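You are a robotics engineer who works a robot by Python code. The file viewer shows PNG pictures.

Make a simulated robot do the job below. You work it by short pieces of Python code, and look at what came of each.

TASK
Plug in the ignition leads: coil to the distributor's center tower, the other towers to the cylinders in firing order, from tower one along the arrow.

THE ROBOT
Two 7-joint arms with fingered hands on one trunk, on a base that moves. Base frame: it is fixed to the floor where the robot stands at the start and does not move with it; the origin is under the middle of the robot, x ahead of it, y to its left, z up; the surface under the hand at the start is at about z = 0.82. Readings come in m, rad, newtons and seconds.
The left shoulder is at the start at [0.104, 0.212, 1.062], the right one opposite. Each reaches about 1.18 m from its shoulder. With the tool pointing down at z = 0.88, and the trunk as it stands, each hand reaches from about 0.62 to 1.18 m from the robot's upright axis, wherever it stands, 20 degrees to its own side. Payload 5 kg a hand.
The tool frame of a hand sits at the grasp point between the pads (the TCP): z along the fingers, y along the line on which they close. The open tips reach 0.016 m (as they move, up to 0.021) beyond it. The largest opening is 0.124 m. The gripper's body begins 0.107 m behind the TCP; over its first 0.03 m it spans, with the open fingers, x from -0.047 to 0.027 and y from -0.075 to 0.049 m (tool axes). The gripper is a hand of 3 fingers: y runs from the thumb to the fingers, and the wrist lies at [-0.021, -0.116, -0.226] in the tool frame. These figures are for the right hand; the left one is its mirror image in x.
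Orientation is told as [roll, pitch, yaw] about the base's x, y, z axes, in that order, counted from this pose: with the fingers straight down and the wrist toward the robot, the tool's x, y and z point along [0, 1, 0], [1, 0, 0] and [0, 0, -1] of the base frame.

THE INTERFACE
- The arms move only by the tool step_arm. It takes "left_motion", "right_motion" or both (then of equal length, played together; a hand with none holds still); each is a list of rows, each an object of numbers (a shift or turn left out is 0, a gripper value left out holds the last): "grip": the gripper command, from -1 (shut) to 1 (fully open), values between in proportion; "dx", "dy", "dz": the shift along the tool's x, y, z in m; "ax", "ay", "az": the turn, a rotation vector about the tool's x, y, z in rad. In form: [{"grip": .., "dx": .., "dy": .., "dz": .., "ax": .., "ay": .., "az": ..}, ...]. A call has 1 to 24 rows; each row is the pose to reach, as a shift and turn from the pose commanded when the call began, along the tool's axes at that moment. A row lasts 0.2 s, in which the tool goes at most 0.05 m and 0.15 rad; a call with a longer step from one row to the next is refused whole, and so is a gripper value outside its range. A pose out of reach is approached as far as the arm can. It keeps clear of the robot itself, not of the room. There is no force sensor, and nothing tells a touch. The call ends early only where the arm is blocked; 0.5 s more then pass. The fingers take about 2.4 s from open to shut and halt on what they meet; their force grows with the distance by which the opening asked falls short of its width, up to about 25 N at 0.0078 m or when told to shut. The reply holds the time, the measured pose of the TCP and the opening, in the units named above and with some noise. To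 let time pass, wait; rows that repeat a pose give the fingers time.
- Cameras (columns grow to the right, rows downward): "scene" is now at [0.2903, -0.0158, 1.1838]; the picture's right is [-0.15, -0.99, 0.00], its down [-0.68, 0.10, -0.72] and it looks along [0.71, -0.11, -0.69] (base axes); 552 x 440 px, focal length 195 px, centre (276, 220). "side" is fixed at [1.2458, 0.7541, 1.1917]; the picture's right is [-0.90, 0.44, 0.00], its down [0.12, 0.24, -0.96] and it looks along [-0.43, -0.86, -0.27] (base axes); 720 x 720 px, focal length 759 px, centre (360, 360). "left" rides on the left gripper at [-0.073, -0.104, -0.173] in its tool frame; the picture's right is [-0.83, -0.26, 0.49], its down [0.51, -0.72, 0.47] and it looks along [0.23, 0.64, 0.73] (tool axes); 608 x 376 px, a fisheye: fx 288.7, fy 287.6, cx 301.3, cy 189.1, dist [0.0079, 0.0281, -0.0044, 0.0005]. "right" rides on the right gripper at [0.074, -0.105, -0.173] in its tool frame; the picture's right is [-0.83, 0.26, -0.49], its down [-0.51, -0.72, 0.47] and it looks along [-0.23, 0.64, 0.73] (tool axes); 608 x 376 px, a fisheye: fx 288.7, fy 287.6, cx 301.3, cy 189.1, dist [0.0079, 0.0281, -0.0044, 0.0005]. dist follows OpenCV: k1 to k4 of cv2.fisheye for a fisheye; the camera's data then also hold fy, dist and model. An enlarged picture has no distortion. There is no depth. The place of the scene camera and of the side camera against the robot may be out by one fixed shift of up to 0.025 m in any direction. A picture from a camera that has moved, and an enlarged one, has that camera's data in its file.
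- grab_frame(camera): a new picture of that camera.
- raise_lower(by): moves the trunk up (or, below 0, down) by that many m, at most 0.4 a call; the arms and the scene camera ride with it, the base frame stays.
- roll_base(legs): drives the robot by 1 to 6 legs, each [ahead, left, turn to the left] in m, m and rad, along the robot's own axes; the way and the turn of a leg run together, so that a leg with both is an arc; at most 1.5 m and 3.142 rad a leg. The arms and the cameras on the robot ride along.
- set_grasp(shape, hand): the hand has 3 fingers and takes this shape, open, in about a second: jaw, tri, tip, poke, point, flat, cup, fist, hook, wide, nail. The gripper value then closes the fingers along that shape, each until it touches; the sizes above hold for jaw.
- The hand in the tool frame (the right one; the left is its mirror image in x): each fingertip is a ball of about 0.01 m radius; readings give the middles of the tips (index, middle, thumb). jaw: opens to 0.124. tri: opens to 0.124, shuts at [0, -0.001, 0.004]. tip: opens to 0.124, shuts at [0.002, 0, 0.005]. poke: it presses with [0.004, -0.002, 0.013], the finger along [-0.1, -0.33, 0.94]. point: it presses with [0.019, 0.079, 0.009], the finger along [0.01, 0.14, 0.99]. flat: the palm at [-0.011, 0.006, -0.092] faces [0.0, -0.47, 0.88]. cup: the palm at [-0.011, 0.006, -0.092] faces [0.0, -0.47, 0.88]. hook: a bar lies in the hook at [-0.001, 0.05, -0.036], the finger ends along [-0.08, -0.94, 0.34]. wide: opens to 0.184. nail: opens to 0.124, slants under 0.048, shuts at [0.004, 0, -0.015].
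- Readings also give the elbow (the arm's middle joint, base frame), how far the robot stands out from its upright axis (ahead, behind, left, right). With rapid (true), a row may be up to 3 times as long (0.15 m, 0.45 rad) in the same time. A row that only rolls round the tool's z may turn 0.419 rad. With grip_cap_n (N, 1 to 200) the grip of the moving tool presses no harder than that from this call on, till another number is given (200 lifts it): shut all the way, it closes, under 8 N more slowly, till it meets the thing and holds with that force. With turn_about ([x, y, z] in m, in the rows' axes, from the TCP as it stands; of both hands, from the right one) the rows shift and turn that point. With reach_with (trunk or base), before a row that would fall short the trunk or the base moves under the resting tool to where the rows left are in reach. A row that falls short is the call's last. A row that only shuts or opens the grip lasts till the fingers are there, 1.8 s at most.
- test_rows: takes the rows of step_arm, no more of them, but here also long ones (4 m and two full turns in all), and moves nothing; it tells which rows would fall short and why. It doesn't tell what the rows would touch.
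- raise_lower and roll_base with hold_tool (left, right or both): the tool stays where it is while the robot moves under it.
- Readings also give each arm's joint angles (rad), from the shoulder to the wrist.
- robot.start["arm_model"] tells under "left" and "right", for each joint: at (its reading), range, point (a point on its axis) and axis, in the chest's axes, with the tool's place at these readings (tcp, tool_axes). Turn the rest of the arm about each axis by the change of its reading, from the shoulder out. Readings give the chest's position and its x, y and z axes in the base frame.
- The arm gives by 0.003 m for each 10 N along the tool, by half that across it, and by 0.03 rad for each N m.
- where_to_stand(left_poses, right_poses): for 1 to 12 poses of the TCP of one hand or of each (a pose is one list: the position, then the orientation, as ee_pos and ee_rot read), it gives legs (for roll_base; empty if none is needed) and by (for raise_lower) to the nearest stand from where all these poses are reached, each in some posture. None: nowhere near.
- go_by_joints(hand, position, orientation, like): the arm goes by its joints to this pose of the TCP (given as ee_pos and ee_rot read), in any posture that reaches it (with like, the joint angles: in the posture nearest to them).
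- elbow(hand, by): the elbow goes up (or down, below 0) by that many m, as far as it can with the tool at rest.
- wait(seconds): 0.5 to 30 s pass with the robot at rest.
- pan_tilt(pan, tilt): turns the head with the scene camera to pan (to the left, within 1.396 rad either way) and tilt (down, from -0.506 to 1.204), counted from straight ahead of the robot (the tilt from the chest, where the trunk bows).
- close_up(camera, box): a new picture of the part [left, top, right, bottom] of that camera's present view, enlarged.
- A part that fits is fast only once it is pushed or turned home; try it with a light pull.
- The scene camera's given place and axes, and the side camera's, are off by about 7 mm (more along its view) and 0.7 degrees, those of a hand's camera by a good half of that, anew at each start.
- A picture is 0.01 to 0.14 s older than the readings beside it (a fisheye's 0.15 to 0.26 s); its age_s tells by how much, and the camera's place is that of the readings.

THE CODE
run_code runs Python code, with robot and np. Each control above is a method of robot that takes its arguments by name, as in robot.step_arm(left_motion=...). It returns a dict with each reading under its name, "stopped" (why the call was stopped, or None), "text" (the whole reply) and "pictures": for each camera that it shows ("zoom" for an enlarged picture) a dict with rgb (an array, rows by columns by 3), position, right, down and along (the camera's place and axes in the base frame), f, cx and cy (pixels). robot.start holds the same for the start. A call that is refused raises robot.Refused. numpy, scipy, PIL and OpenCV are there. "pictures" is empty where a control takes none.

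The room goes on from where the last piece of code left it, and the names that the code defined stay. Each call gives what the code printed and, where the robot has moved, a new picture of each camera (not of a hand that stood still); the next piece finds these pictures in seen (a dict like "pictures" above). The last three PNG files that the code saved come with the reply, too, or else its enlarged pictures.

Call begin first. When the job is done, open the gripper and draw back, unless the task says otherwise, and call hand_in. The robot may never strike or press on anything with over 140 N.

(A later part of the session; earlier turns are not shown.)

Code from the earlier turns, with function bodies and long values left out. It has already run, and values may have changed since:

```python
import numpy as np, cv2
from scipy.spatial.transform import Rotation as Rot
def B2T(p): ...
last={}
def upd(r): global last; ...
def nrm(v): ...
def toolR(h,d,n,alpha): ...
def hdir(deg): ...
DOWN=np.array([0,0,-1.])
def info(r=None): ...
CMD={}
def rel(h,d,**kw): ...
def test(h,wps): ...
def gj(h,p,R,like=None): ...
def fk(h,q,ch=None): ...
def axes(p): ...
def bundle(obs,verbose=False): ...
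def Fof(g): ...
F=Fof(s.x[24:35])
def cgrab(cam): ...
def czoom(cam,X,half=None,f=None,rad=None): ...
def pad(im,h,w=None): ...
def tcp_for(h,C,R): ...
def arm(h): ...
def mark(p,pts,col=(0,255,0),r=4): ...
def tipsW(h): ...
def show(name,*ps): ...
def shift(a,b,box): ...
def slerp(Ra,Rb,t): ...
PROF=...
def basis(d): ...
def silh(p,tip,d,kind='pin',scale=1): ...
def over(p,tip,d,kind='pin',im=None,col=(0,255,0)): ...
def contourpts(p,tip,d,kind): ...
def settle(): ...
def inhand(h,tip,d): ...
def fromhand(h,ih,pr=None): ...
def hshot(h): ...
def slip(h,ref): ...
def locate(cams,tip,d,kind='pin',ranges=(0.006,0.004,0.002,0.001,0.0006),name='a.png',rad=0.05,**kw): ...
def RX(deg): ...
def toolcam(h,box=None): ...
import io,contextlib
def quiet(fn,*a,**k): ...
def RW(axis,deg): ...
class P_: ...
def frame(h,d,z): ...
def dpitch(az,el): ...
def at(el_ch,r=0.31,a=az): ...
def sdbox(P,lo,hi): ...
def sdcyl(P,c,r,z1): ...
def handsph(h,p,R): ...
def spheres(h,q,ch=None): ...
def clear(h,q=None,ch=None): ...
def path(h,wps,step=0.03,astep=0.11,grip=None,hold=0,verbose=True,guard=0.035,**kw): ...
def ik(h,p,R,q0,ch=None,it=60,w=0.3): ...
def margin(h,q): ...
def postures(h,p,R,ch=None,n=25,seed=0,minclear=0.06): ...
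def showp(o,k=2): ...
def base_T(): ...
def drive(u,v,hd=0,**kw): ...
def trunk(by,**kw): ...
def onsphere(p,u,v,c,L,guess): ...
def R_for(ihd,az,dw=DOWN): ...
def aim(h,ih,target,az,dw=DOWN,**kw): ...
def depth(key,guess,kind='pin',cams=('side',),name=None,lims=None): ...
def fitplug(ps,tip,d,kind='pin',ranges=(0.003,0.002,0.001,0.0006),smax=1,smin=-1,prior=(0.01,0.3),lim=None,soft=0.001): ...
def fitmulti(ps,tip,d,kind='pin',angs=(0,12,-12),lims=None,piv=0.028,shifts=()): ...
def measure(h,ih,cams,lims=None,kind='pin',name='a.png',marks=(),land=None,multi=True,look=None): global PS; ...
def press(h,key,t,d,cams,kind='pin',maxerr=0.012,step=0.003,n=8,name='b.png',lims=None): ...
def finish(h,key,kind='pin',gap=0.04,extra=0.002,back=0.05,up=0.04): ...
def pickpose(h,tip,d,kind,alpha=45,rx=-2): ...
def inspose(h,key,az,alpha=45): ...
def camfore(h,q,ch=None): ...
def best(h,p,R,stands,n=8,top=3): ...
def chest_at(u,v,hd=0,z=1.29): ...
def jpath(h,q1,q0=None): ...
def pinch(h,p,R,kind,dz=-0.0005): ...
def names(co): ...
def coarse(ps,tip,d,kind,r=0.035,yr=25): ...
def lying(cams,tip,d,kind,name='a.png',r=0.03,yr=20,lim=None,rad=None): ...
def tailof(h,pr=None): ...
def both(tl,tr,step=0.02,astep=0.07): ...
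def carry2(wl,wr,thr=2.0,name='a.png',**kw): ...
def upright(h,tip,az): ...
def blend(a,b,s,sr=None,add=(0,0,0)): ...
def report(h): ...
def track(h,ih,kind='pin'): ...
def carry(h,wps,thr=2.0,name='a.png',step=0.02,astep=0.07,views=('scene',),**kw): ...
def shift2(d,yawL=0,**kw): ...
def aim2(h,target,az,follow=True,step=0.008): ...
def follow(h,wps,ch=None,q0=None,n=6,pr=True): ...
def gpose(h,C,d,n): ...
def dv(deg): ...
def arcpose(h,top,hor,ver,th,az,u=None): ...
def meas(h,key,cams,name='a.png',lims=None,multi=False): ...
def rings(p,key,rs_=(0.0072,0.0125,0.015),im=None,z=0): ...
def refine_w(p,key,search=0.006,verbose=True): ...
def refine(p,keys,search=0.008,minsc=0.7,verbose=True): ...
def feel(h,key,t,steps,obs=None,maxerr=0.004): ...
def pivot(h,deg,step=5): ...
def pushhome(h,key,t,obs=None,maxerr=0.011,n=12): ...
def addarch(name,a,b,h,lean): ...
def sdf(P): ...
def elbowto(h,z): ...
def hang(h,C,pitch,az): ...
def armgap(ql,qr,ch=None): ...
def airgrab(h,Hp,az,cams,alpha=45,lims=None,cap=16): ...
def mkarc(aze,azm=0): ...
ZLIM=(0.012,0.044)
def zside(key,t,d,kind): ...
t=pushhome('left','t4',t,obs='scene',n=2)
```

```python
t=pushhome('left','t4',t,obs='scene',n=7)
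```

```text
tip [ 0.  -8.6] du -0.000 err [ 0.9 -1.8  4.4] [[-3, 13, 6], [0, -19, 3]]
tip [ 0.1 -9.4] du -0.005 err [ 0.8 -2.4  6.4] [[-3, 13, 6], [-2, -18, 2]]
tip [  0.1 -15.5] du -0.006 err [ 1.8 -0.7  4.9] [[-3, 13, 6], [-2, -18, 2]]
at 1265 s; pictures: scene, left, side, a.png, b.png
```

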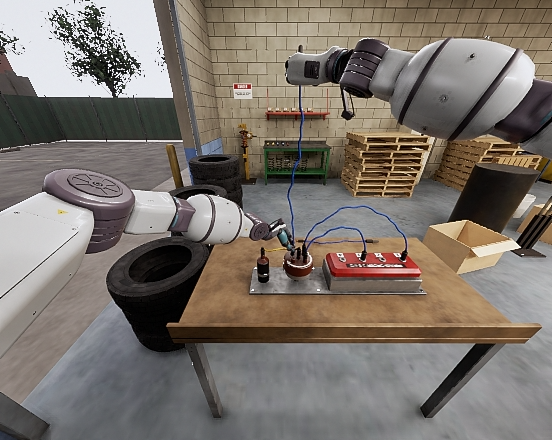

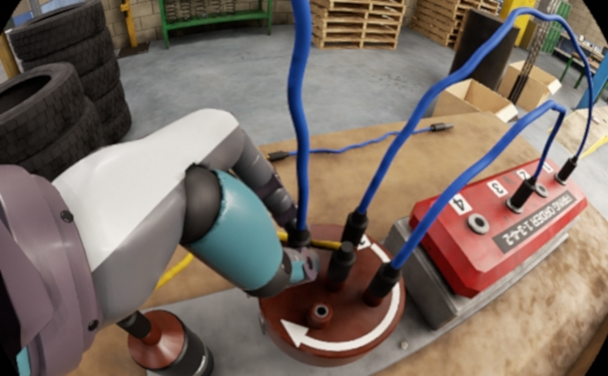

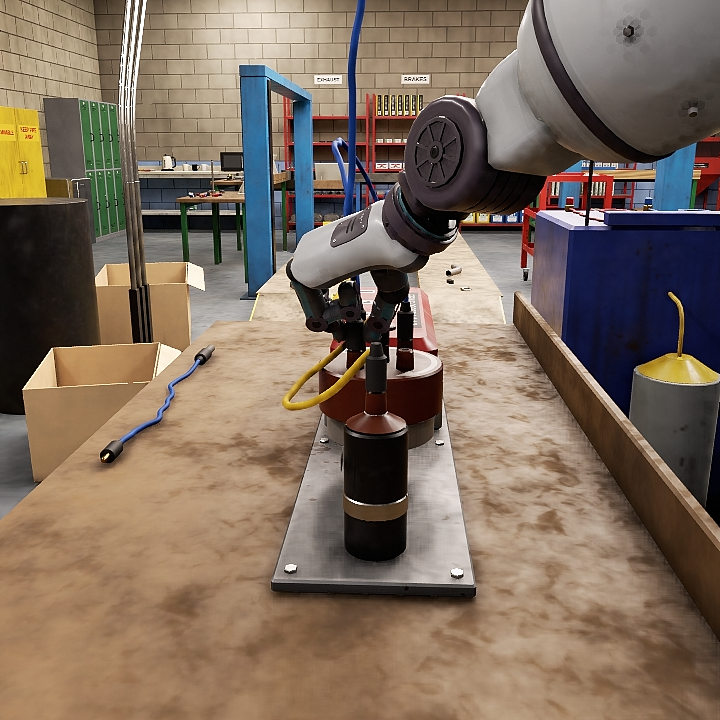

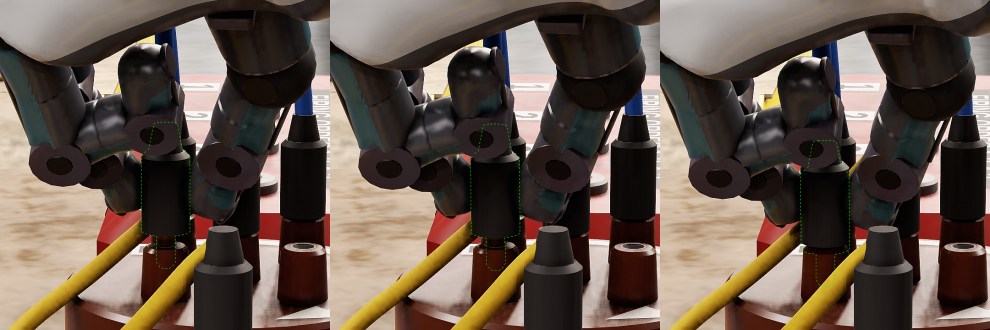

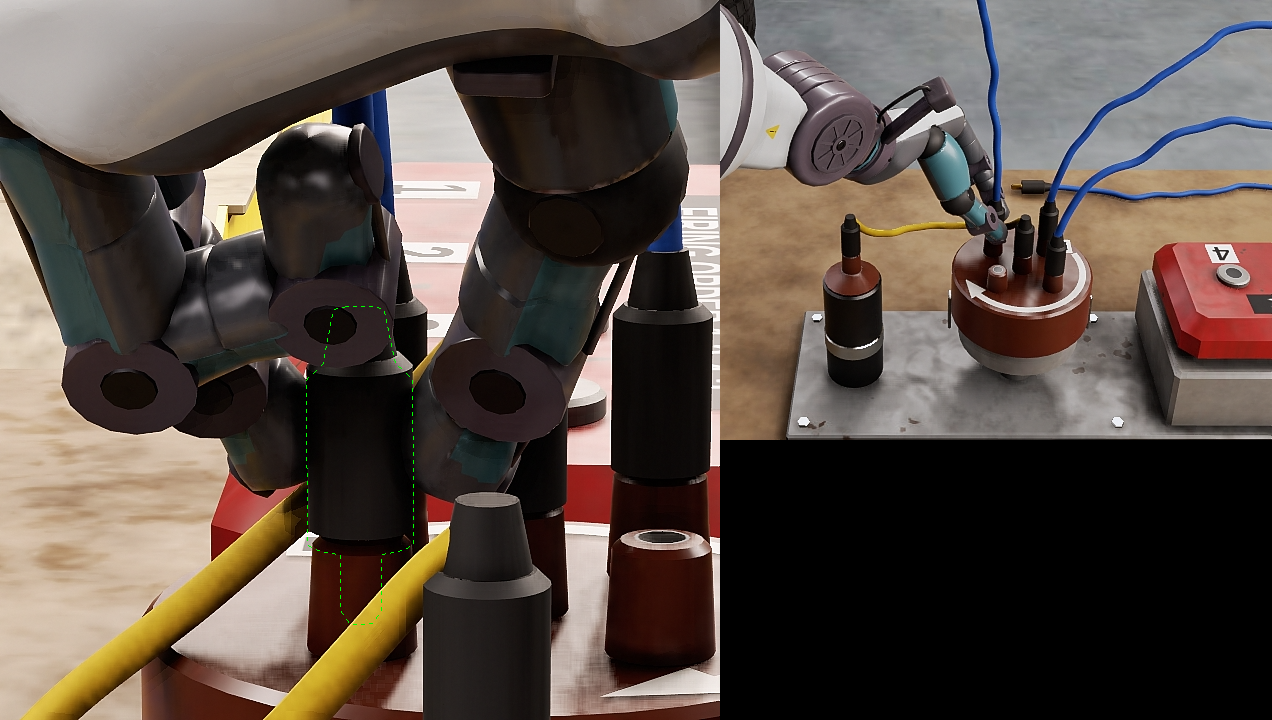

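```python
finish('left','t4',gap=0.028,extra=0.0015,back=0.035,up=0.04)
TW=['t3']
print(depth('t4',0.014,'pin',name='a.png')[0]); info()
```

```text
pressed, pulled (depth, arm give): [(np.float64(14.0), np.float64(6.4)), (np.float64(13.9), np.float64(-0.9))]
gap 0.0296 tips [[-0.0011, 0.0235, 0.0054], [0.0132, -0.0037, -0.057], [-0.0009, -0.0252, 0.0029]] None
left at [0.7637 0.5908 1.108 ] err mm [ 0.5 -1.2 -0.1] gap 0.0296 q [1.89, 0.48, -2.04, 1.3, -1.31, 0.37, -2.3] {'arm': (0.251, 'fore', 'p_coil'), 'hand': (0.131, 'hand', 'p_coil')}
0.01350178002909308
left p [0.7638 0.591  1.1085] z [-0.048 -0.568 -0.821] x [ 0.086  0.817 -0.57 ] gap 0.0296 tip elbow [0.329 1.002 1.419] 
   q [1.892, 0.476, -2.039, 1.302, -1.312, 0.368, -2.304] tips [[-0.0011, 0.0235, 0.0054], [0.0132, -0.0037, -0.057], [-0.0009, -0.0252, 0.0029]]
right p [0.791  0.5372 1.6532] z [0.963 0.003 0.269] x [ 0.269  0.019 -0.963] gap 0.0142 tip elbow [0.28  0.112 1.476] 
   q [2.007, 0.689, -1.454, 1.534, 0.443, -0.232, -0.452] tips [[0.0023, 0.0175, 0.0043], [-0.0116, -0.003, -0.0718], [0.0004, -0.0173, 0.0026]]
base [-0.1185  0.5971] 0.015 chest [-0.1239  0.5955  1.3721] trunk [-0.552, 0.012] stopped None t 1273.9
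at 1274 s; pictures: scene, left, side, a.png
```

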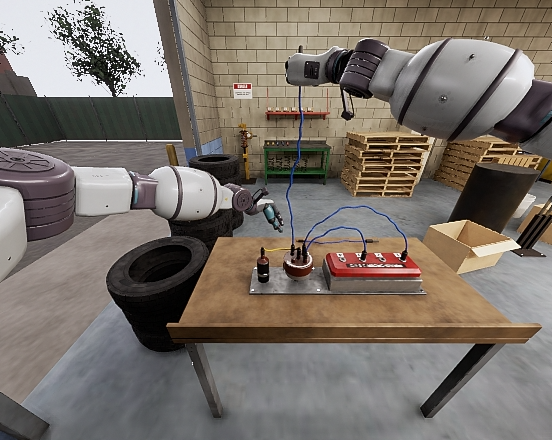

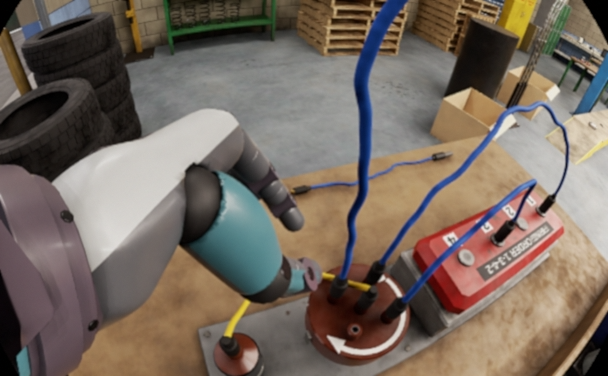

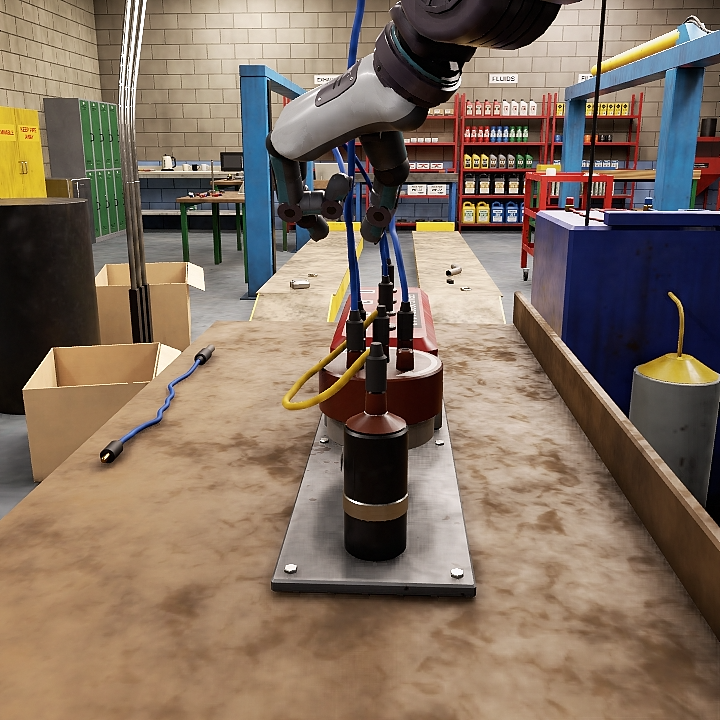

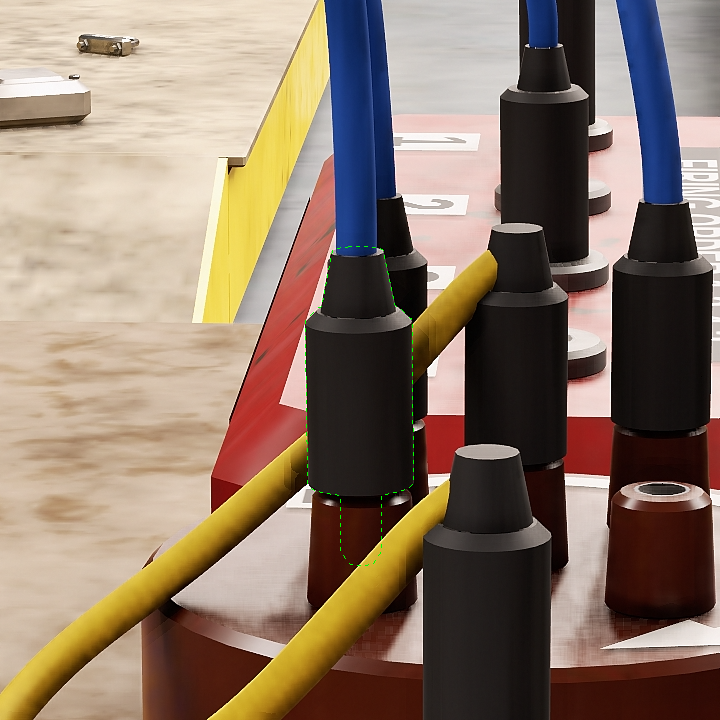

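```python
Ro=toolR('left',DOWN,hdir(-75),35)
path('left',[(np.array([0.74,0.70,1.16]),CMD['left'][1]),(np.array([0.57,0.78,1.17]),Ro)],step=0.03)
top=F['t4']+[0,0,0.04]
ARC=[(0.045,0.595,8,0,0.765),(0.10,.58,20,0,0.755),(0.17,.56,35,0,0.745),(0.245,.515,52,0,0.735),(0.31,.46,70,0,0.725),(0.355,.39,88,0,0.715),(0.385,.32,105,0,0.71),(0.40,.25,122,0,0.705),(0.405,.18,140,0,0.705),(0.405,.12,160,0,0.71),(0.405,.065,180,0,0.725)]
wps=[arcpose('right',top,*a) for a in ARC]
print(tailof('right')-top)
q=follow('right',wps[:4])
for v in (0.25,0.1):
    ch=chest_at(-0.14,v,0,1.372); q1,e=ik('right',*wps[3],q,ch); print(v); follow('right',wps[4:]+[upright('right',F['w2']-[0,0,0.041],0)],ch=ch,q0=q1)
```

```text
left at [0.571  0.7779 1.1705] err mm [ 1.  -2.1  0.5] gap 0.0296 q [1.78, 1.2, -1.8, 2.06, -2.38, 0.41, -1.15] {'arm': (0.344, 'fore', 'lip'), 'hand': (0.237, 'hand', 'p_coil')}
[0.0252 0.0024 0.6057]
   [0.76 0.49 1.65] [ 1.36  0.54 -0.67  1.61 -0.23 -0.06 -0.54] e 0.0000 elb [0.3  0.16 1.24] [0.283, 0.276]
   [0.75 0.42 1.63] [ 1.18  0.45 -0.42  1.66 -0.27 -0.05 -0.54] e 0.0000 elb [0.29 0.19 1.16] [0.228, 0.25]
   [0.74 0.35 1.61] [ 1.04  0.31 -0.17  1.7  -0.28 -0.03 -0.53] e 0.0000 elb [0.27 0.25 1.1 ] [0.187, 0.228]
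   [0.73 0.27 1.55] [ 0.93  0.12  0.08  1.73 -0.27  0.   -0.52] e 0.0000 elb [0.25 0.33 1.05] [0.168, 0.2]
0.25
   [0.72 0.2  1.49] [ 0.89 -0.4  -0.09  1.56  0.81  0.42 -1.91] e 0.0002 elb [0.19 0.23 1.06] [0.225, 0.181]
   [0.71 0.15 1.41] [ 0.81 -0.4  -0.1   1.58  1.    0.63 -1.86] e 0.0002 elb [0.17 0.23 1.04] [0.205, 0.165]
   [0.7  0.12 1.33] [ 0.75 -0.4  -0.1   1.58  1.16  0.82 -1.78] e 0.0002 elb [0.15 0.23 1.02] [0.19, 0.148]
   [0.7  0.11 1.26] [ 0.71 -0.4  -0.1   1.57  1.34  0.99 -1.68] e 0.0002 elb [0.13 0.23 1.01] [0.174, 0.136]
   [0.7  0.11 1.18] [ 0.69 -0.4  -0.1   1.56  1.54  1.14 -1.55] e 0.0002 elb [0.13 0.23 1.01] [0.161, 0.123]
   [0.7  0.12 1.11] [ 0.69 -0.4  -0.07  1.55  1.79  1.26 -1.43] e 0.0002 elb [0.13 0.23 1.01] [0.156, 0.084]
   [0.72 0.13 1.06] [ 0.71 -0.4   0.    1.52  2.06  1.31 -1.31] e 0.0002 elb [0.13 0.23 1.01] [0.148, 0.052]
   [0.73 0.13 0.98] [ 0.66 -0.37  0.01  1.41  2.05  1.21 -1.18] e 0.0000 elb [0.12 0.21 0.99] [0.098, 0.024]
0.1
   [0.72 0.2  1.49] [ 0.99 -0.4  -0.37  1.32  1.    0.75 -2.06] e 0.0002 elb [0.22 0.09 1.1 ] [0.227, 0.181]
   [0.71 0.15 1.41] [ 0.91 -0.4  -0.37  1.35  1.09  0.97 -1.91] e 0.0002 elb [0.19 0.09 1.07] [0.215, 0.165]
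   [0.7  0.12 1.33] [ 0.85 -0.4  -0.37  1.35  1.21  1.16 -1.76] e 0.0002 elb [0.18 0.09 1.05] [0.197, 0.148]
   [0.7  0.11 1.26] [ 0.82 -0.4  -0.38  1.34  1.37  1.33 -1.6 ] e 0.0002 elb [0.17 0.09 1.04] [0.181, 0.136]
   [0.7  0.11 1.18] [ 0.79 -0.4  -0.38  1.32  1.57  1.45 -1.41] e 0.0002 elb [0.16 0.09 1.04] [0.167, 0.123]
   [0.7  0.12 1.11] [ 0.79 -0.4  -0.35  1.32  1.82  1.52 -1.22] e 0.0002 elb [0.16 0.09 1.03] [0.162, 0.084]
   [0.72 0.13 1.06] [ 0.78 -0.4  -0.27  1.32  2.07  1.51 -1.04] e 0.0002 elb [0.16 0.08 1.03] [0.153, 0.052]
   [0.73 0.13 0.98] [ 0.75 -0.38 -0.28  1.19  2.07  1.42 -0.91] e 0.0000 elb [0.15 0.07 1.02] [0.103, 0.024]
at 1277 s; pictures: scene, left, side
```

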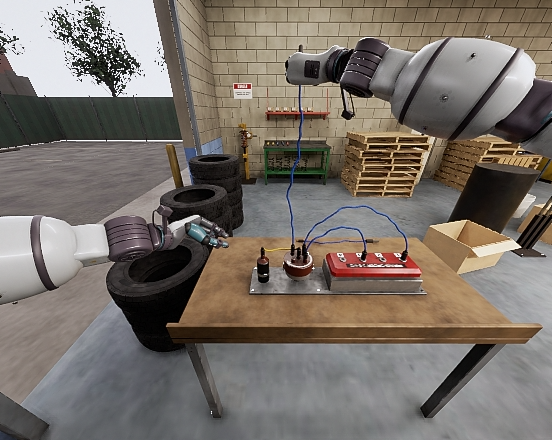

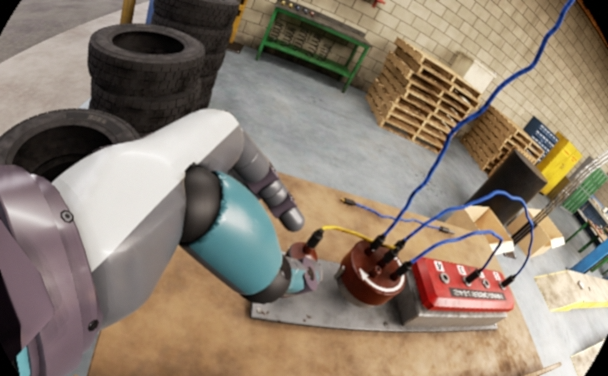

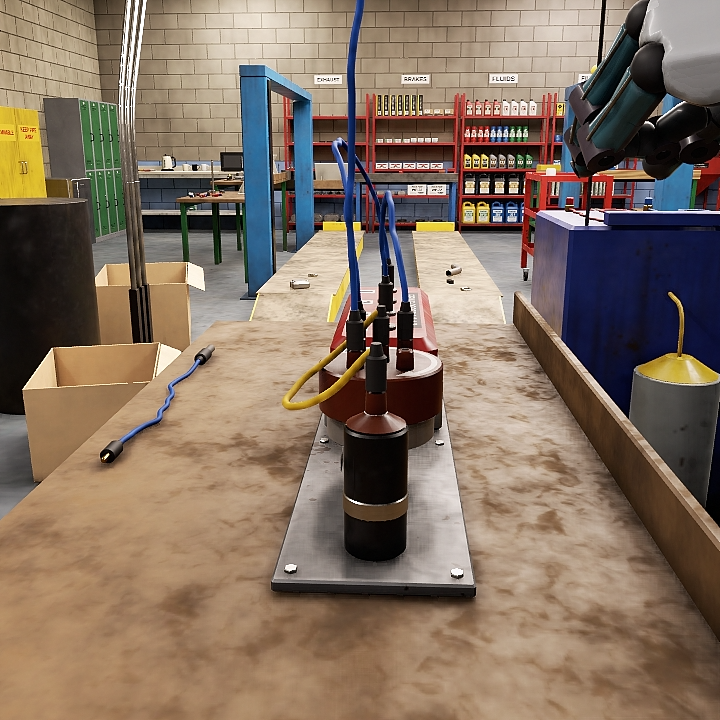

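```python
for v in (0.597,0.45):
    ch=chest_at(-0.12,v,0,1.372); q1,e=ik('right',*wps[3],q,ch); print(v); follow('right',wps[4:]+[upright('right',F['w2']-[0,0,0.041],0)],ch=ch,q0=q1)
best('right',*upright('right',F['w2']-[0,0,0.041],0),[(u,v,0,1.372) for u in (-0.12,0) for v in (0.3,0.45,0.6)],top=6)
print(test('right',wps)[:500])
```

```text
0.597
   [0.72 0.2  1.49] [ 0.89 -0.08  0.29  1.74 -0.24  0.02 -0.5 ] e 0.0000 elb [0.24 0.41 1.04] [0.173, 0.182]
   [0.71 0.15 1.41] [ 0.9  -0.27  0.51  1.75 -0.22  0.02 -0.48] e 0.0000 elb [0.23 0.5  1.04] [0.185, 0.165]
   [0.7  0.12 1.33] [ 0.96 -0.4   0.73  1.75 -0.19 -0.01 -0.45] e 0.0199 elb [0.24 0.55 1.07] [0.197, 0.154]
   [0.7  0.11 1.26] [ 1.03 -0.4   0.9   1.77 -0.85 -0.09  0.3 ] e 0.0905 elb [0.25 0.55 1.09] [0.197, 0.176]
   [0.7  0.11 1.18] [ 0.86 -0.4   0.67  1.74 -1.13 -0.49  0.96] e 0.0002 elb [0.2  0.55 1.04] [0.164, 0.123]
   [0.7  0.12 1.11] [ 0.88 -0.4   0.71  1.71 -0.95 -0.71  1.01] e 0.0002 elb [0.21 0.55 1.05] [0.161, 0.084]
   [0.72 0.13 1.06] [ 0.96 -0.4   0.83  1.64 -0.79 -0.89  1.04] e 0.0000 elb [0.23 0.55 1.07] [0.161, 0.052]
   [0.73 0.13 0.98] [ 0.9  -0.38  0.86  1.53 -0.79 -0.77  1.12] e 0.0000 elb [0.22 0.54 1.05] [0.106, 0.024]
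0.45
   [0.72 0.2  1.49] [ 0.89 -0.37  0.26  1.76 -0.38  0.09 -0.65] e 0.0000 elb [0.22 0.4  1.05] [0.201, 0.182]
   [0.71 0.15 1.41] [ 0.83 -0.4   0.33  1.78  0.7   0.17 -1.55] e 0.0199 elb [0.2  0.41 1.04] [0.199, 0.165]
   [0.7  0.12 1.33] [ 0.76 -0.4   0.29  1.77  1.28  0.39 -1.87] e 0.0002 elb [0.17 0.42 1.02] [0.182, 0.148]
   [0.7  0.11 1.26] [ 0.71 -0.4   0.28  1.77  1.52  0.58 -1.87] e 0.0002 elb [0.16 0.42 1.01] [0.169, 0.136]
   [0.7  0.11 1.18] [ 0.69 -0.4   0.28  1.76  1.73  0.77 -1.82] e 0.0002 elb [0.15 0.42 1.  ] [0.156, 0.123]
   [0.7  0.12 1.11] [ 0.7  -0.4   0.32  1.74  1.98  0.95 -1.77] e 0.0002 elb [0.15 0.41 1.  ] [0.151, 0.084]
   [0.72 0.13 1.06] [ 0.74 -0.4   0.4   1.69  2.22  1.08 -1.72] e 0.0002 elb [0.17 0.41 1.01] [0.145, 0.052]
   [0.73 0.13 0.98] [ 0.69 -0.38  0.42  1.58  2.2   0.96 -1.6 ] e 0.0000 elb [0.15 0.4  0.99] [0.094, 0.024]
   stand [-0.12  0.45  0.    1.37] m 0.38 [ 0.61 -0.02  0.    1.58 -0.7  -1.26  1.84] elb [0.13 0.25 0.95] {'arm': (0.08, 'fore', 'lip'), 'hand': (0.024, 'hand', 'p_w1')} camf 0.109
   stand [-0.12  0.6   0.    1.37] m 0.38 [ 0.66 -0.02  0.33  1.53 -0.6  -1.06  1.56] elb [0.15 0.39 0.96] {'arm': (0.082, 'fore', 'lip'), 'hand': (0.024, 'hand', 'p_w1')} camf 0.109
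   stand [-0.12  0.3   0.    1.37] m 0.36 [ 0.65 -0.04 -0.29  1.52 -0.77 -1.44  2.07] elb [0.15 0.12 0.96] {'arm': (0.082, 'fore', 'lip'), 'hand': (0.024, 'hand', 'p_w1')} camf 0.109
   stand [0.   0.45 0.   1.37] m 0.50 [ 0.38  0.1  -0.1   1.91 -0.62 -1.42  1.88] elb [0.15 0.19 0.91] {'arm': (0.062, 'fore', 'lip'), 'hand': (0.024, 'hand', 'p_w1')} camf 0.109
   stand [0.   0.6  0.   1.37] m 0.45 [ 0.41  0.05  0.27  1.87 -0.48 -1.2   1.57] elb [0.17 0.36 0.91] {'arm': (0.061, 'fore', 'lip'), 'hand': (0.024, 'hand', 'p_w1')} camf 0.109
   stand [0.   0.3  0.   1.37] m 0.39 [ 0.46  0.07 -0.4   1.85 -0.74 -1.61  2.08] elb [0.19 0.07 0.92] {'arm': (0.061, 'fore', 'lip'), 'hand': (0.024, 'hand', 'p_w1')} camf 0.109
every row is in reach
right fingertips at the last pose, as now bent (base frame): [[0.687, -0.26, 1.055], [0.639, -0.209, 1.094], [0.701, -0.229, 1.055]]
at 1277 s; pictures: scene, side
```

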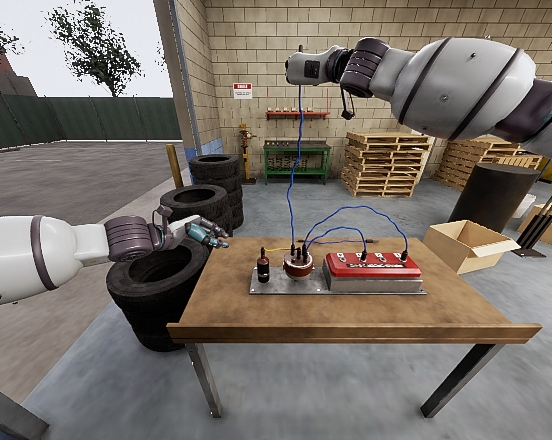

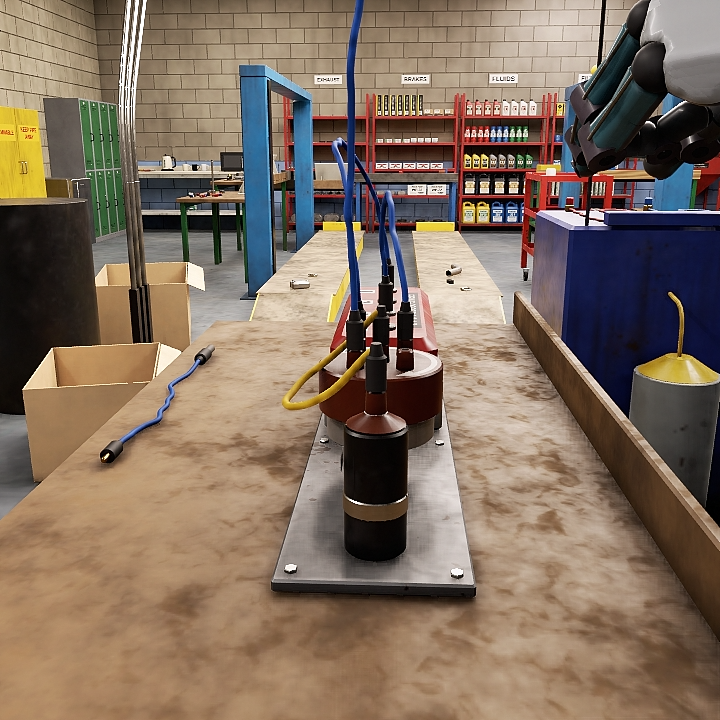

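```python
carry('right',wps[:5]); info()
```

```text
[0.76  0.486 1.645] tail [-0.5 -0. ] alpha 41 td 33.9 [0.282, 0.274] q [1.4, 0.5, -0.7, 1.6, -0.2, -0.0, -0.6]
[0.75  0.425 1.629] tail [-0.6  0. ] alpha 41 td 33.6 [0.227, 0.25] q [1.2, 0.4, -0.4, 1.7, -0.2, -0.0, -0.6]
[0.74  0.348 1.605] tail [-0.8  0.5] alpha 41 td 34.3 [0.187, 0.228] q [1.0, 0.3, -0.2, 1.7, -0.3, -0.0, -0.6]
[0.73  0.267 1.555] tail [-0.6  0.3] alpha 40 td 33.9 [0.169, 0.199] q [0.9, 0.1, 0.1, 1.7, -0.3, 0.0, -0.5]
[0.72  0.197 1.492] tail [-0.9  0.2] alpha 40 td 34.0 [0.17, 0.18] q [0.9, -0.1, 0.3, 1.7, -0.2, 0.0, -0.5]
left p [0.5706 0.7778 1.1709] z [ 0.212 -0.788 -0.578] x [-0.151  0.558 -0.816] gap 0.0296 tip elbow [0.1   1.243 1.366] 
   q [1.778, 1.196, -1.808, 2.059, -2.368, 0.405, -1.161] tips [[-0.0011, 0.0235, 0.0054], [0.0132, -0.0037, -0.057], [-0.0009, -0.0252, 0.0029]]
right p [0.7206 0.1964 1.4899] z [ 0.754 -0.618  0.22 ] x [ 0.656  0.717 -0.236] gap 0.0127 tip elbow [0.241 0.415 1.034] 
   q [0.895, -0.075, 0.304, 1.747, -0.236, 0.01, -0.51] tips [[0.0017, 0.0168, 0.0054], [-0.0116, -0.003, -0.0718], [-0.0006, -0.0171, 0.0032]]
base [-0.1185  0.5971] 0.015 chest [-0.1229  0.5967  1.3716] trunk [-0.552, 0.012] stopped None t 1289.4
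at 1289 s; pictures: scene, right, side, a.png
```

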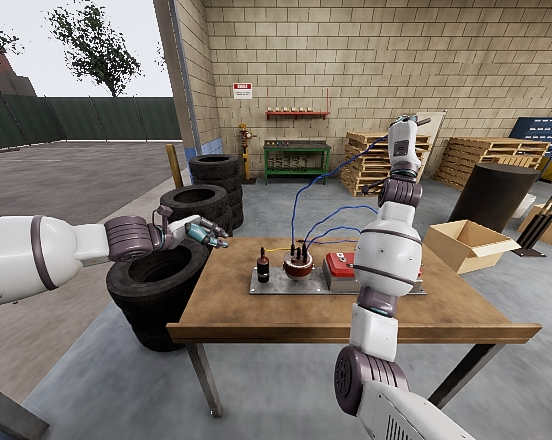

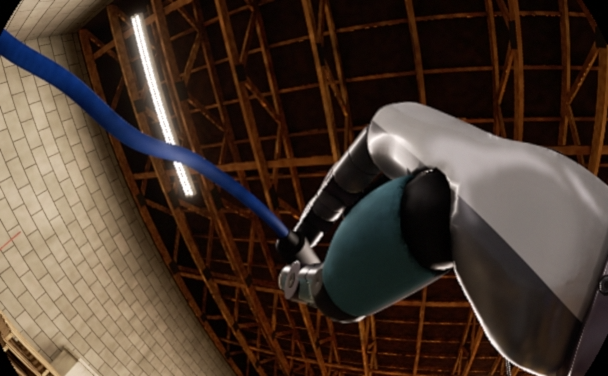

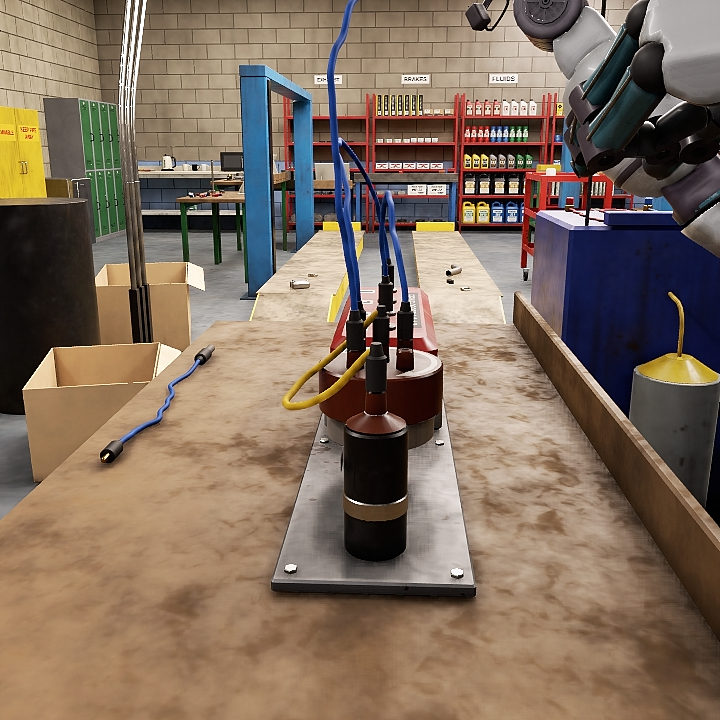

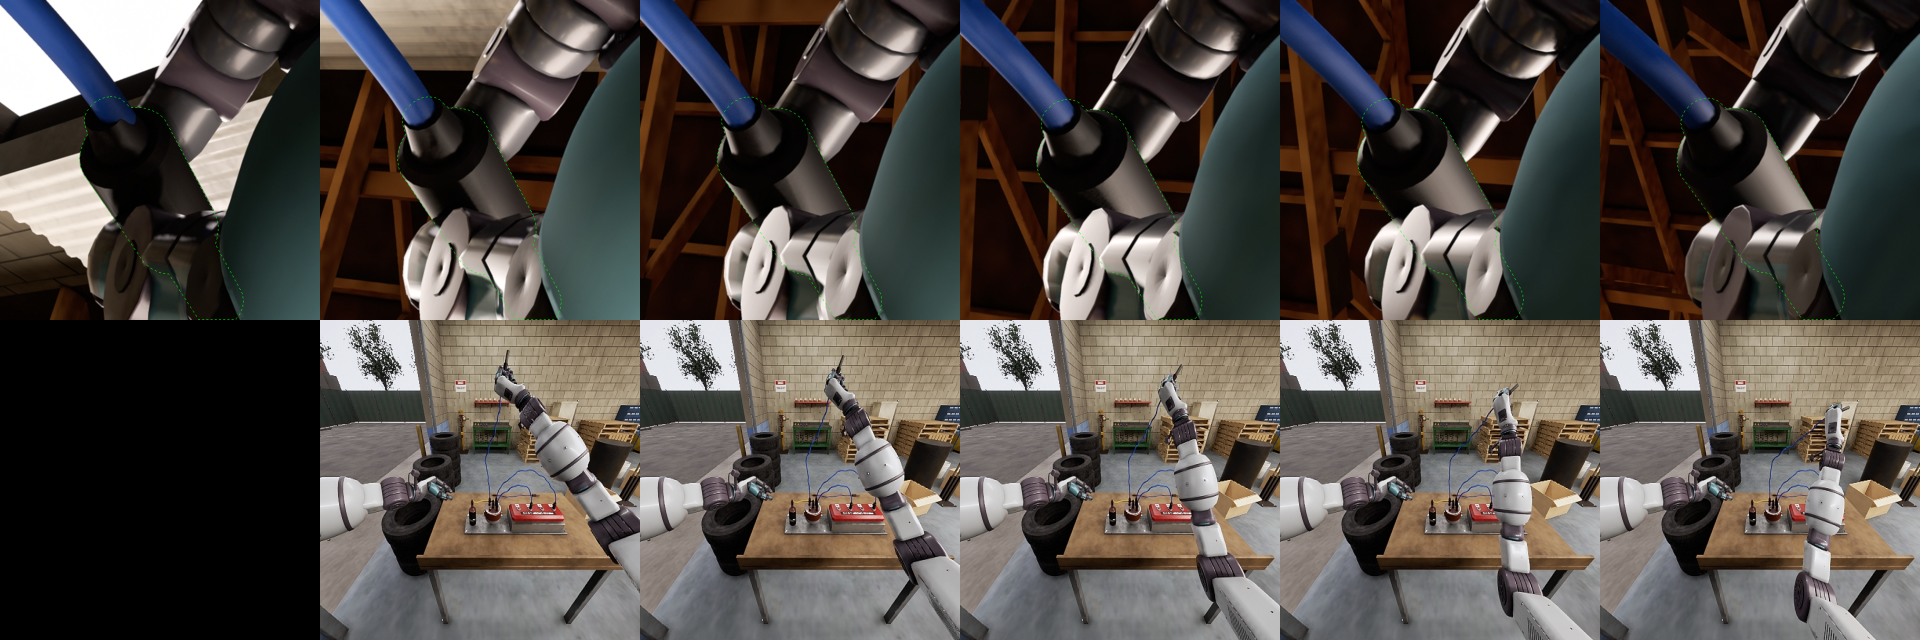

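```python
from scipy.optimize import least_squares
def ikfix(h,p,R,q0,j,val,ch=None):
    idx=[i for i in range(7) if i!=j]
    def f(x):
        q=np.zeros(7); q[idx]=x; q[j]=val; P,RR=fk(h,q,ch)[:2]
        return np.r_[P-p,0.3*Rot.from_matrix(RR@R.T).as_rotvec(),1e-4*(x-np.array(q0)[idx])]
    r=least_squares(f,np.array(q0,float)[idx]); q=np.zeros(7); q[idx]=r.x; q[j]=val; return q,np.linalg.norm(r.fun[:6])
qf=np.array([0.66,-0.02,0.33,1.53,-0.6,-1.06,1.56])
allw=wps[4:]+[upright('right',F['w2']-[0,0,0.041],0)]
for q2 in (0.0,0.2,0.4):
    q=qf.copy(); print('q2',q2)
    for w in allw[::-1]:
        q,e=ikfix('right',*w,q,1,q2); print('  ',w[0].round(2),q.round(2),'%.4f'%e,fk('right',q)[2][3].round(2),[c[0] for c in clear('right',q).values()])
```

```text
q2 0.0
   [0.73 0.13 0.98] [ 0.65  0.    0.32  1.54 -0.59 -1.09  1.6 ] 0.0000 [0.15 0.38 0.96] [0.08, 0.025]
   [0.72 0.13 1.06] [ 0.71  0.    0.31  1.65 -0.57 -1.22  1.48] 0.0000 [0.17 0.38 0.97] [0.129, 0.052]
   [0.7  0.12 1.11] [ 0.67  0.    0.25  1.72 -0.8  -1.09  1.39] 0.0000 [0.16 0.38 0.97] [0.136, 0.084]
   [0.7  0.11 1.18] [ 0.67  0.    0.23  1.75 -1.02 -0.91  1.3 ] 0.0000 [0.16 0.38 0.96] [0.14, 0.123]
   [0.7  0.11 1.26] [ 0.69  0.    0.23  1.76 -1.19 -0.72  1.2 ] 0.0000 [0.17 0.38 0.97] [0.15, 0.136]
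   [0.7  0.12 1.33] [ 0.74  0.    0.24  1.76 -1.34 -0.52  1.11] 0.0000 [0.19 0.38 0.98] [0.161, 0.148]
   [0.71 0.15 1.41] [ 0.8   0.    0.24  1.76 -1.48 -0.31  1.02] 0.0000 [0.21 0.38 1.  ] [0.174, 0.165]
   [0.72 0.2  1.49] [ 0.88  0.    0.23  1.75 -1.7  -0.08  1.02] 0.0000 [0.24 0.38 1.03] [0.171, 0.182]
q2 0.2
   [0.73 0.13 0.98] [ 0.61  0.2   0.09  1.54 -0.47 -1.2   1.81] 0.0000 [0.13 0.29 0.96] [0.083, 0.025]
   [0.72 0.13 1.06] [ 0.66  0.2   0.11  1.65 -0.44 -1.32  1.68] 0.0000 [0.15 0.29 0.97] [0.131, 0.052]
   [0.7  0.12 1.11] [ 0.64  0.2   0.06  1.72 -0.7  -1.24  1.56] 0.0000 [0.14 0.29 0.97] [0.138, 0.084]
   [0.7  0.11 1.18] [ 0.64  0.2   0.04  1.75 -0.93 -1.09  1.44] 0.0000 [0.14 0.29 0.97] [0.143, 0.123]
   [0.7  0.11 1.26] [ 0.67  0.2   0.05  1.76 -1.11 -0.92  1.32] 0.0000 [0.15 0.29 0.97] [0.156, 0.136]
   [0.7  0.12 1.33] [ 0.71  0.2   0.06  1.76 -1.26 -0.73  1.21] 0.0000 [0.17 0.29 0.98] [0.165, 0.148]
   [0.71 0.15 1.41] [ 0.77  0.2   0.06  1.76 -1.38 -0.52  1.1 ] 0.0000 [0.19 0.29 1.  ] [0.181, 0.165]
   [0.72 0.2  1.49] [ 0.85  0.2   0.05  1.75 -1.5  -0.29  0.98] 0.0000 [0.22 0.29 1.03] [0.183, 0.182]
q2 0.4
   [0.73 0.13 0.98] [ 0.62  0.4  -0.13  1.54 -0.33 -1.28  2.02] 0.0000 [0.12 0.21 0.98] [0.093, 0.025]
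   [0.72 0.13 1.06] [ 0.66  0.4  -0.09  1.65 -0.3  -1.4   1.89] 0.0000 [0.14 0.2  1.  ] [0.141, 0.052]
   [0.7  0.12 1.11] [ 0.65  0.4  -0.13  1.72 -0.58 -1.37  1.74] 0.0000 [0.14 0.21 0.99] [0.149, 0.084]
   [0.7  0.11 1.18] [ 0.65  0.4  -0.14  1.75 -0.83 -1.26  1.59] 0.0000 [0.14 0.21 0.99] [0.154, 0.123]
   [0.7  0.11 1.26] [ 0.67  0.4  -0.13  1.76 -1.01 -1.11  1.44] 0.0000 [0.15 0.21 1.  ] [0.167, 0.136]
   [0.7  0.12 1.33] [ 0.72  0.4  -0.12  1.76 -1.17 -0.93  1.31] 0.0000 [0.16 0.21 1.01] [0.179, 0.148]
   [0.71 0.15 1.41] [ 0.77  0.4  -0.12  1.76 -1.29 -0.73  1.18] 0.0000 [0.18 0.21 1.02] [0.195, 0.165]
   [0.72 0.2  1.49] [ 0.86  0.4  -0.13  1.75 -1.4  -0.51  1.05] 0.0000 [0.21 0.21 1.05] [0.205, 0.182]
at 1289 s; pictures: none, as the robot has not moved
```

```python
q0=np.array(last['right_joint angles']); p0,Rr=fk('right',q0)[:2]
for q2 in (0.08,0.2,0.3):
    q1,e=ikfix('right',p0,Rr,[0.85,0.2,0.05,1.75,-1.5,-0.29,0.98],1,q2)
    dev=[(np.linalg.norm(fk('right',q0+(q1-q0)*s)[0]-p0),np.degrees(Rot.from_matrix(fk('right',q0+(q1-q0)*s)[1]@Rr.T).magnitude())) for s in np.linspace(0,1,11)]
    print(q2,q1.round(2),np.max(dev,0).round(3),(fk('right',(q0+q1)/2)[0]-p0).round(3))
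```

```text
0.08 [ 0.86  0.08  0.16  1.75 -1.56 -0.17  0.95] [0.013 3.299] [ 0.01   0.005 -0.008]
0.2 [ 0.85  0.2   0.05  1.75 -1.49 -0.3   0.97] [0.02 5.4 ] [ 0.016  0.007 -0.01 ]
0.3 [ 0.85  0.3  -0.04  1.75 -1.44 -0.41  1.01] [0.025 7.017] [ 0.02   0.009 -0.01 ]
at 1289 s; pictures: none, as the robot has not moved
```

```python
q1,e=ikfix('right',p0,Rr,[0.85,0.2,0.05,1.75,-1.5,-0.29,0.98],1,0.16)
pc,Rc=CMD['right']
gj('right',pc,Rc,like=q1); settle()
carry('right',[wps[4],wps[5]]); info()
```

```text
Traceback (most recent call last):
  File "code193", line 3, in <module>
    gj('right',pc,Rc,like=q1); settle()
    ~~^^^^^^^^^^^^^^^^^^^^^^^
  File "code11", line 45, in gj
    r=upd(robot.go_by_joints(hand=h,position=[float(x) for x in q[:3]],orientation=[float(x) for x in q[3:]],**kw)); sync(h)
          ~~~~~~~~~~~~~~~~~~^^^^^^^^^^^^^^^^^^^^^^^^^^^^^^^^^^^^^^^^^^^^^^^^^^^^^^^^^^^^^^^^^^^^^^^^^^^^^^^^^^^^^^
Refused: it found no way there; nothing moved
at 1289 s; pictures: scene, side
```

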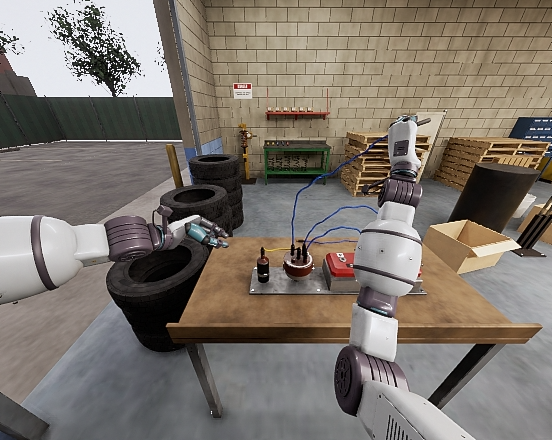

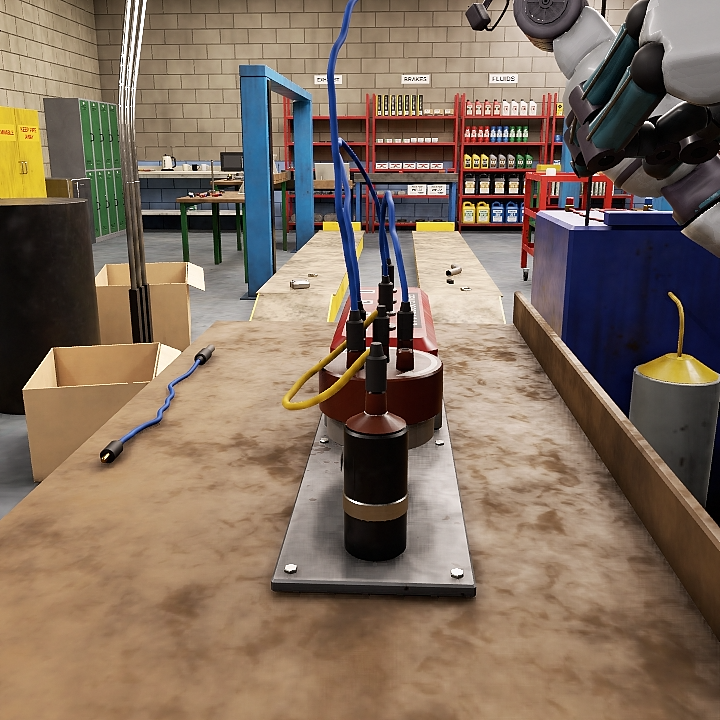

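```python
try:
    r=upd(robot.elbow(hand='right',by=-0.03)); print(r['text'][:400]); settle()
except Exception as e: print(e)
info()
```

```text
time: 1292.2
left_ee_pos: [0.8797, 0.3959, 1.1709]
left_ee_rot: [-0.954, 0.001, -0.252]
left_finger_gap: 0.0296
left_shape: tip
left_fingertips: [[-0.0011, 0.0235, 0.0054], [0.0132, -0.0037, -0.057], [-0.0009, -0.0252, 0.0029]]
left_joint angles: [1.78, 1.196, -1.808, 2.059, -2.368, 0.405, -1.161]
left_elbow: [0.699, 1.0326, 1.3658]
right_ee_pos: [0.7239, -0.184, 1.4899]
right_ee_rot: [-2.32, -1.2
left p [0.5706 0.7778 1.1709] z [ 0.212 -0.788 -0.578] x [-0.151  0.558 -0.816] gap 0.0296 tip elbow [0.1   1.243 1.366] 
   q [1.78, 1.196, -1.808, 2.059, -2.368, 0.405, -1.161] tips [[-0.0011, 0.0235, 0.0054], [0.0132, -0.0037, -0.057], [-0.0009, -0.0252, 0.0029]]
right p [0.7206 0.1964 1.4899] z [ 0.759 -0.613  0.221] x [ 0.651  0.721 -0.237] gap 0.0127 tip elbow [0.242 0.412 1.034] 
   q [0.895, -0.072, 0.302, 1.747, -0.161, 0.01, -0.583] tips [[0.0017, 0.0168, 0.0054], [-0.0116, -0.003, -0.0718], [-0.0006, -0.0171, 0.0032]]
base [-0.1185  0.5971] 0.015 chest [-0.1229  0.5966  1.3716] trunk [-0.551, 0.012] stopped None t 1292.7
at 1293 s; pictures: scene, side
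```

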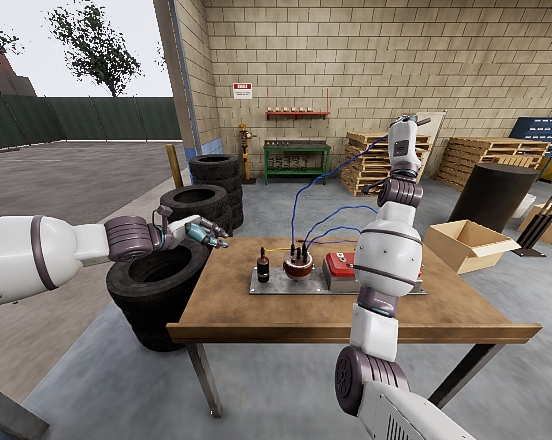

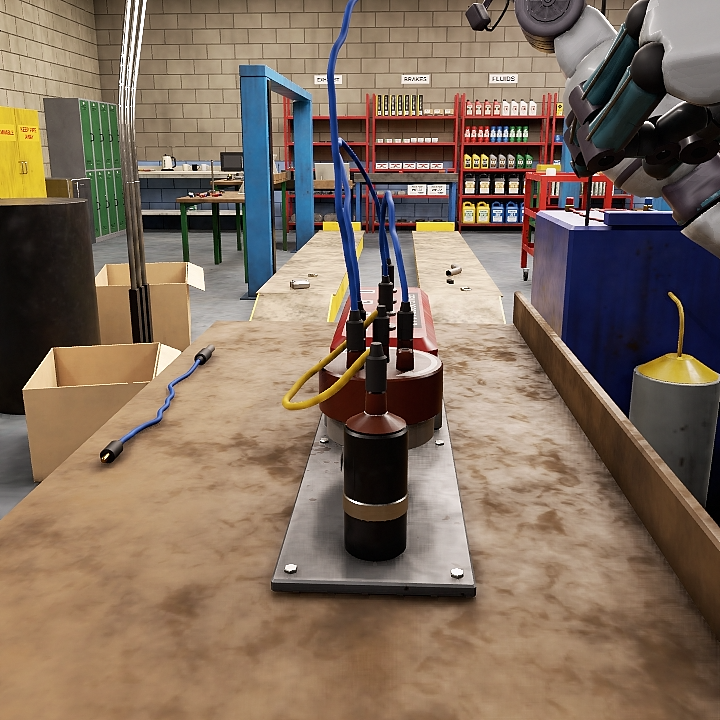

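```python
def arctw(h,top,hor,ver,th,az,u,tw):
    tail=top+[0,-hor,ver]; tail[0]=u; d=dv(th)
    return gpose(h,tail+d*0.03,d,RW(d,tw)@hdir(az))
for tw in (25,-25):
    print('tw',tw)
    W=[arctw('right',top,*ARC[4],tw)]+[arctw('right',top,*a,tw*f) for a,f in zip(ARC[5:],(0.8,0.5,0.2,0,0,0))]
    follow('right',W,n=12)
```

```text
tw 25
   [0.72 0.2  1.49] [ 0.91  0.    0.29  1.5  -0.02  0.59 -0.41] e 0.0000 elb [0.25 0.38 1.04] [0.148, 0.128]
   [0.71 0.15 1.41] [ 0.89 -0.19  0.48  1.57  0.06  0.47 -0.49] e 0.0000 elb [0.23 0.47 1.03] [0.145, 0.122]
   [0.7  0.12 1.33] [ 0.93 -0.38  0.69  1.65  0.12  0.28 -0.58] e 0.0000 elb [0.23 0.55 1.06] [0.161, 0.123]
   [0.7  0.11 1.26] [ 0.89 -0.4   0.68  1.72  1.44  0.27 -1.77] e 0.0002 elb [0.21 0.56 1.05] [0.167, 0.126]
   [0.7  0.11 1.18] [ 0.87 -0.4   0.68  1.75  2.01  0.49 -2.17] e 0.0000 elb [0.21 0.55 1.04] [0.164, 0.123]
   [0.7  0.12 1.11] [ 0.89 -0.4   0.73  1.72  2.19  0.72 -2.12] e 0.0002 elb [0.21 0.55 1.05] [0.161, 0.084]
   [0.72 0.13 1.06] [ 0.97 -0.4   0.85  1.65  2.35  0.9  -2.09] e 0.0000 elb [0.24 0.55 1.07] [0.161, 0.052]
tw -25
   [0.72 0.2  1.49] [ 1.   -0.15  0.31  1.85 -0.35 -0.51 -0.73] e 0.0000 elb [0.27 0.45 1.07] [0.17, 0.239]
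   [0.71 0.15 1.41] [ 0.97 -0.27  0.5   1.86 -0.33 -0.43 -0.58] e 0.0000 elb [0.25 0.5  1.07] [0.179, 0.212]
   [0.71 0.12 1.34] [ 0.99 -0.4   0.7   1.83 -0.31 -0.3  -0.42] e 0.0004 elb [0.24 0.55 1.08] [0.196, 0.178]
   [0.7  0.11 1.26] [ 0.91 -0.4   0.7   1.79 -0.9  -0.31  0.47] e 0.0003 elb [0.22 0.55 1.05] [0.184, 0.148]
   [0.7  0.11 1.18] [ 0.87 -0.4   0.69  1.75 -1.13 -0.49  0.97] e 0.0002 elb [0.21 0.55 1.04] [0.164, 0.123]
   [0.7  0.12 1.11] [ 0.89 -0.4   0.73  1.72 -0.95 -0.72  1.02] e 0.0002 elb [0.21 0.55 1.05] [0.161, 0.084]
   [0.72 0.13 1.06] [ 0.97 -0.4   0.85  1.65 -0.79 -0.9   1.06] e 0.0000 elb [0.24 0.55 1.07] [0.161, 0.052]
at 1293 s; pictures: none, as the robot has not moved
```

```python
W=[arctw('right',top,*ARC[4],-22)]
carry('right',W)
r=upd(robot.elbow(hand='right',by=-0.06)); settle(); print(B2T(last['right_elbow']).round(3),last['right_joint angles'])
pc,Rc=CMD['right']; q=np.array(last['right_joint angles'])
for q2 in (-0.2,-0.1,0,0.1,0.2,0.3,0.4):
    qq,e=ikfix('right',pc,Rc,q,1,q2); print(q2,qq.round(2),fk('right',qq)[2][3].round(3))
```

```text
[0.72  0.197 1.494] tail [ 0.1 -0.2] alpha 40 td 33.7 [0.165, 0.233] q [1.0, -0.1, 0.2, 1.8, -0.4, -0.5, -0.5]
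[0.257 0.359 1.051] [0.935, 0.047, 0.138, 1.841, -0.543, -0.536, -0.3]
-0.2 [ 1.   -0.2   0.36  1.84 -0.24 -0.43 -0.85] [0.269 0.471 1.075]
-0.1 [ 0.97 -0.1   0.26  1.84 -0.39 -0.47 -0.6 ] [0.264 0.427 1.06 ]
0 [ 0.94  0.    0.18  1.84 -0.5  -0.51 -0.39] [0.259 0.382 1.051]
0.1 [ 0.93  0.1   0.09  1.84 -0.58 -0.57 -0.21] [0.254 0.337 1.049]
0.2 [ 0.93  0.2   0.01  1.84 -0.64 -0.63 -0.05] [0.248 0.293 1.052]
0.3 [ 0.93  0.3  -0.08  1.84 -0.67 -0.7   0.09] [0.242 0.249 1.061]
0.4 [ 0.94  0.4  -0.16  1.84 -0.69 -0.77  0.21] [0.236 0.207 1.076]
at 1296 s; pictures: scene, right, side, a.png
```

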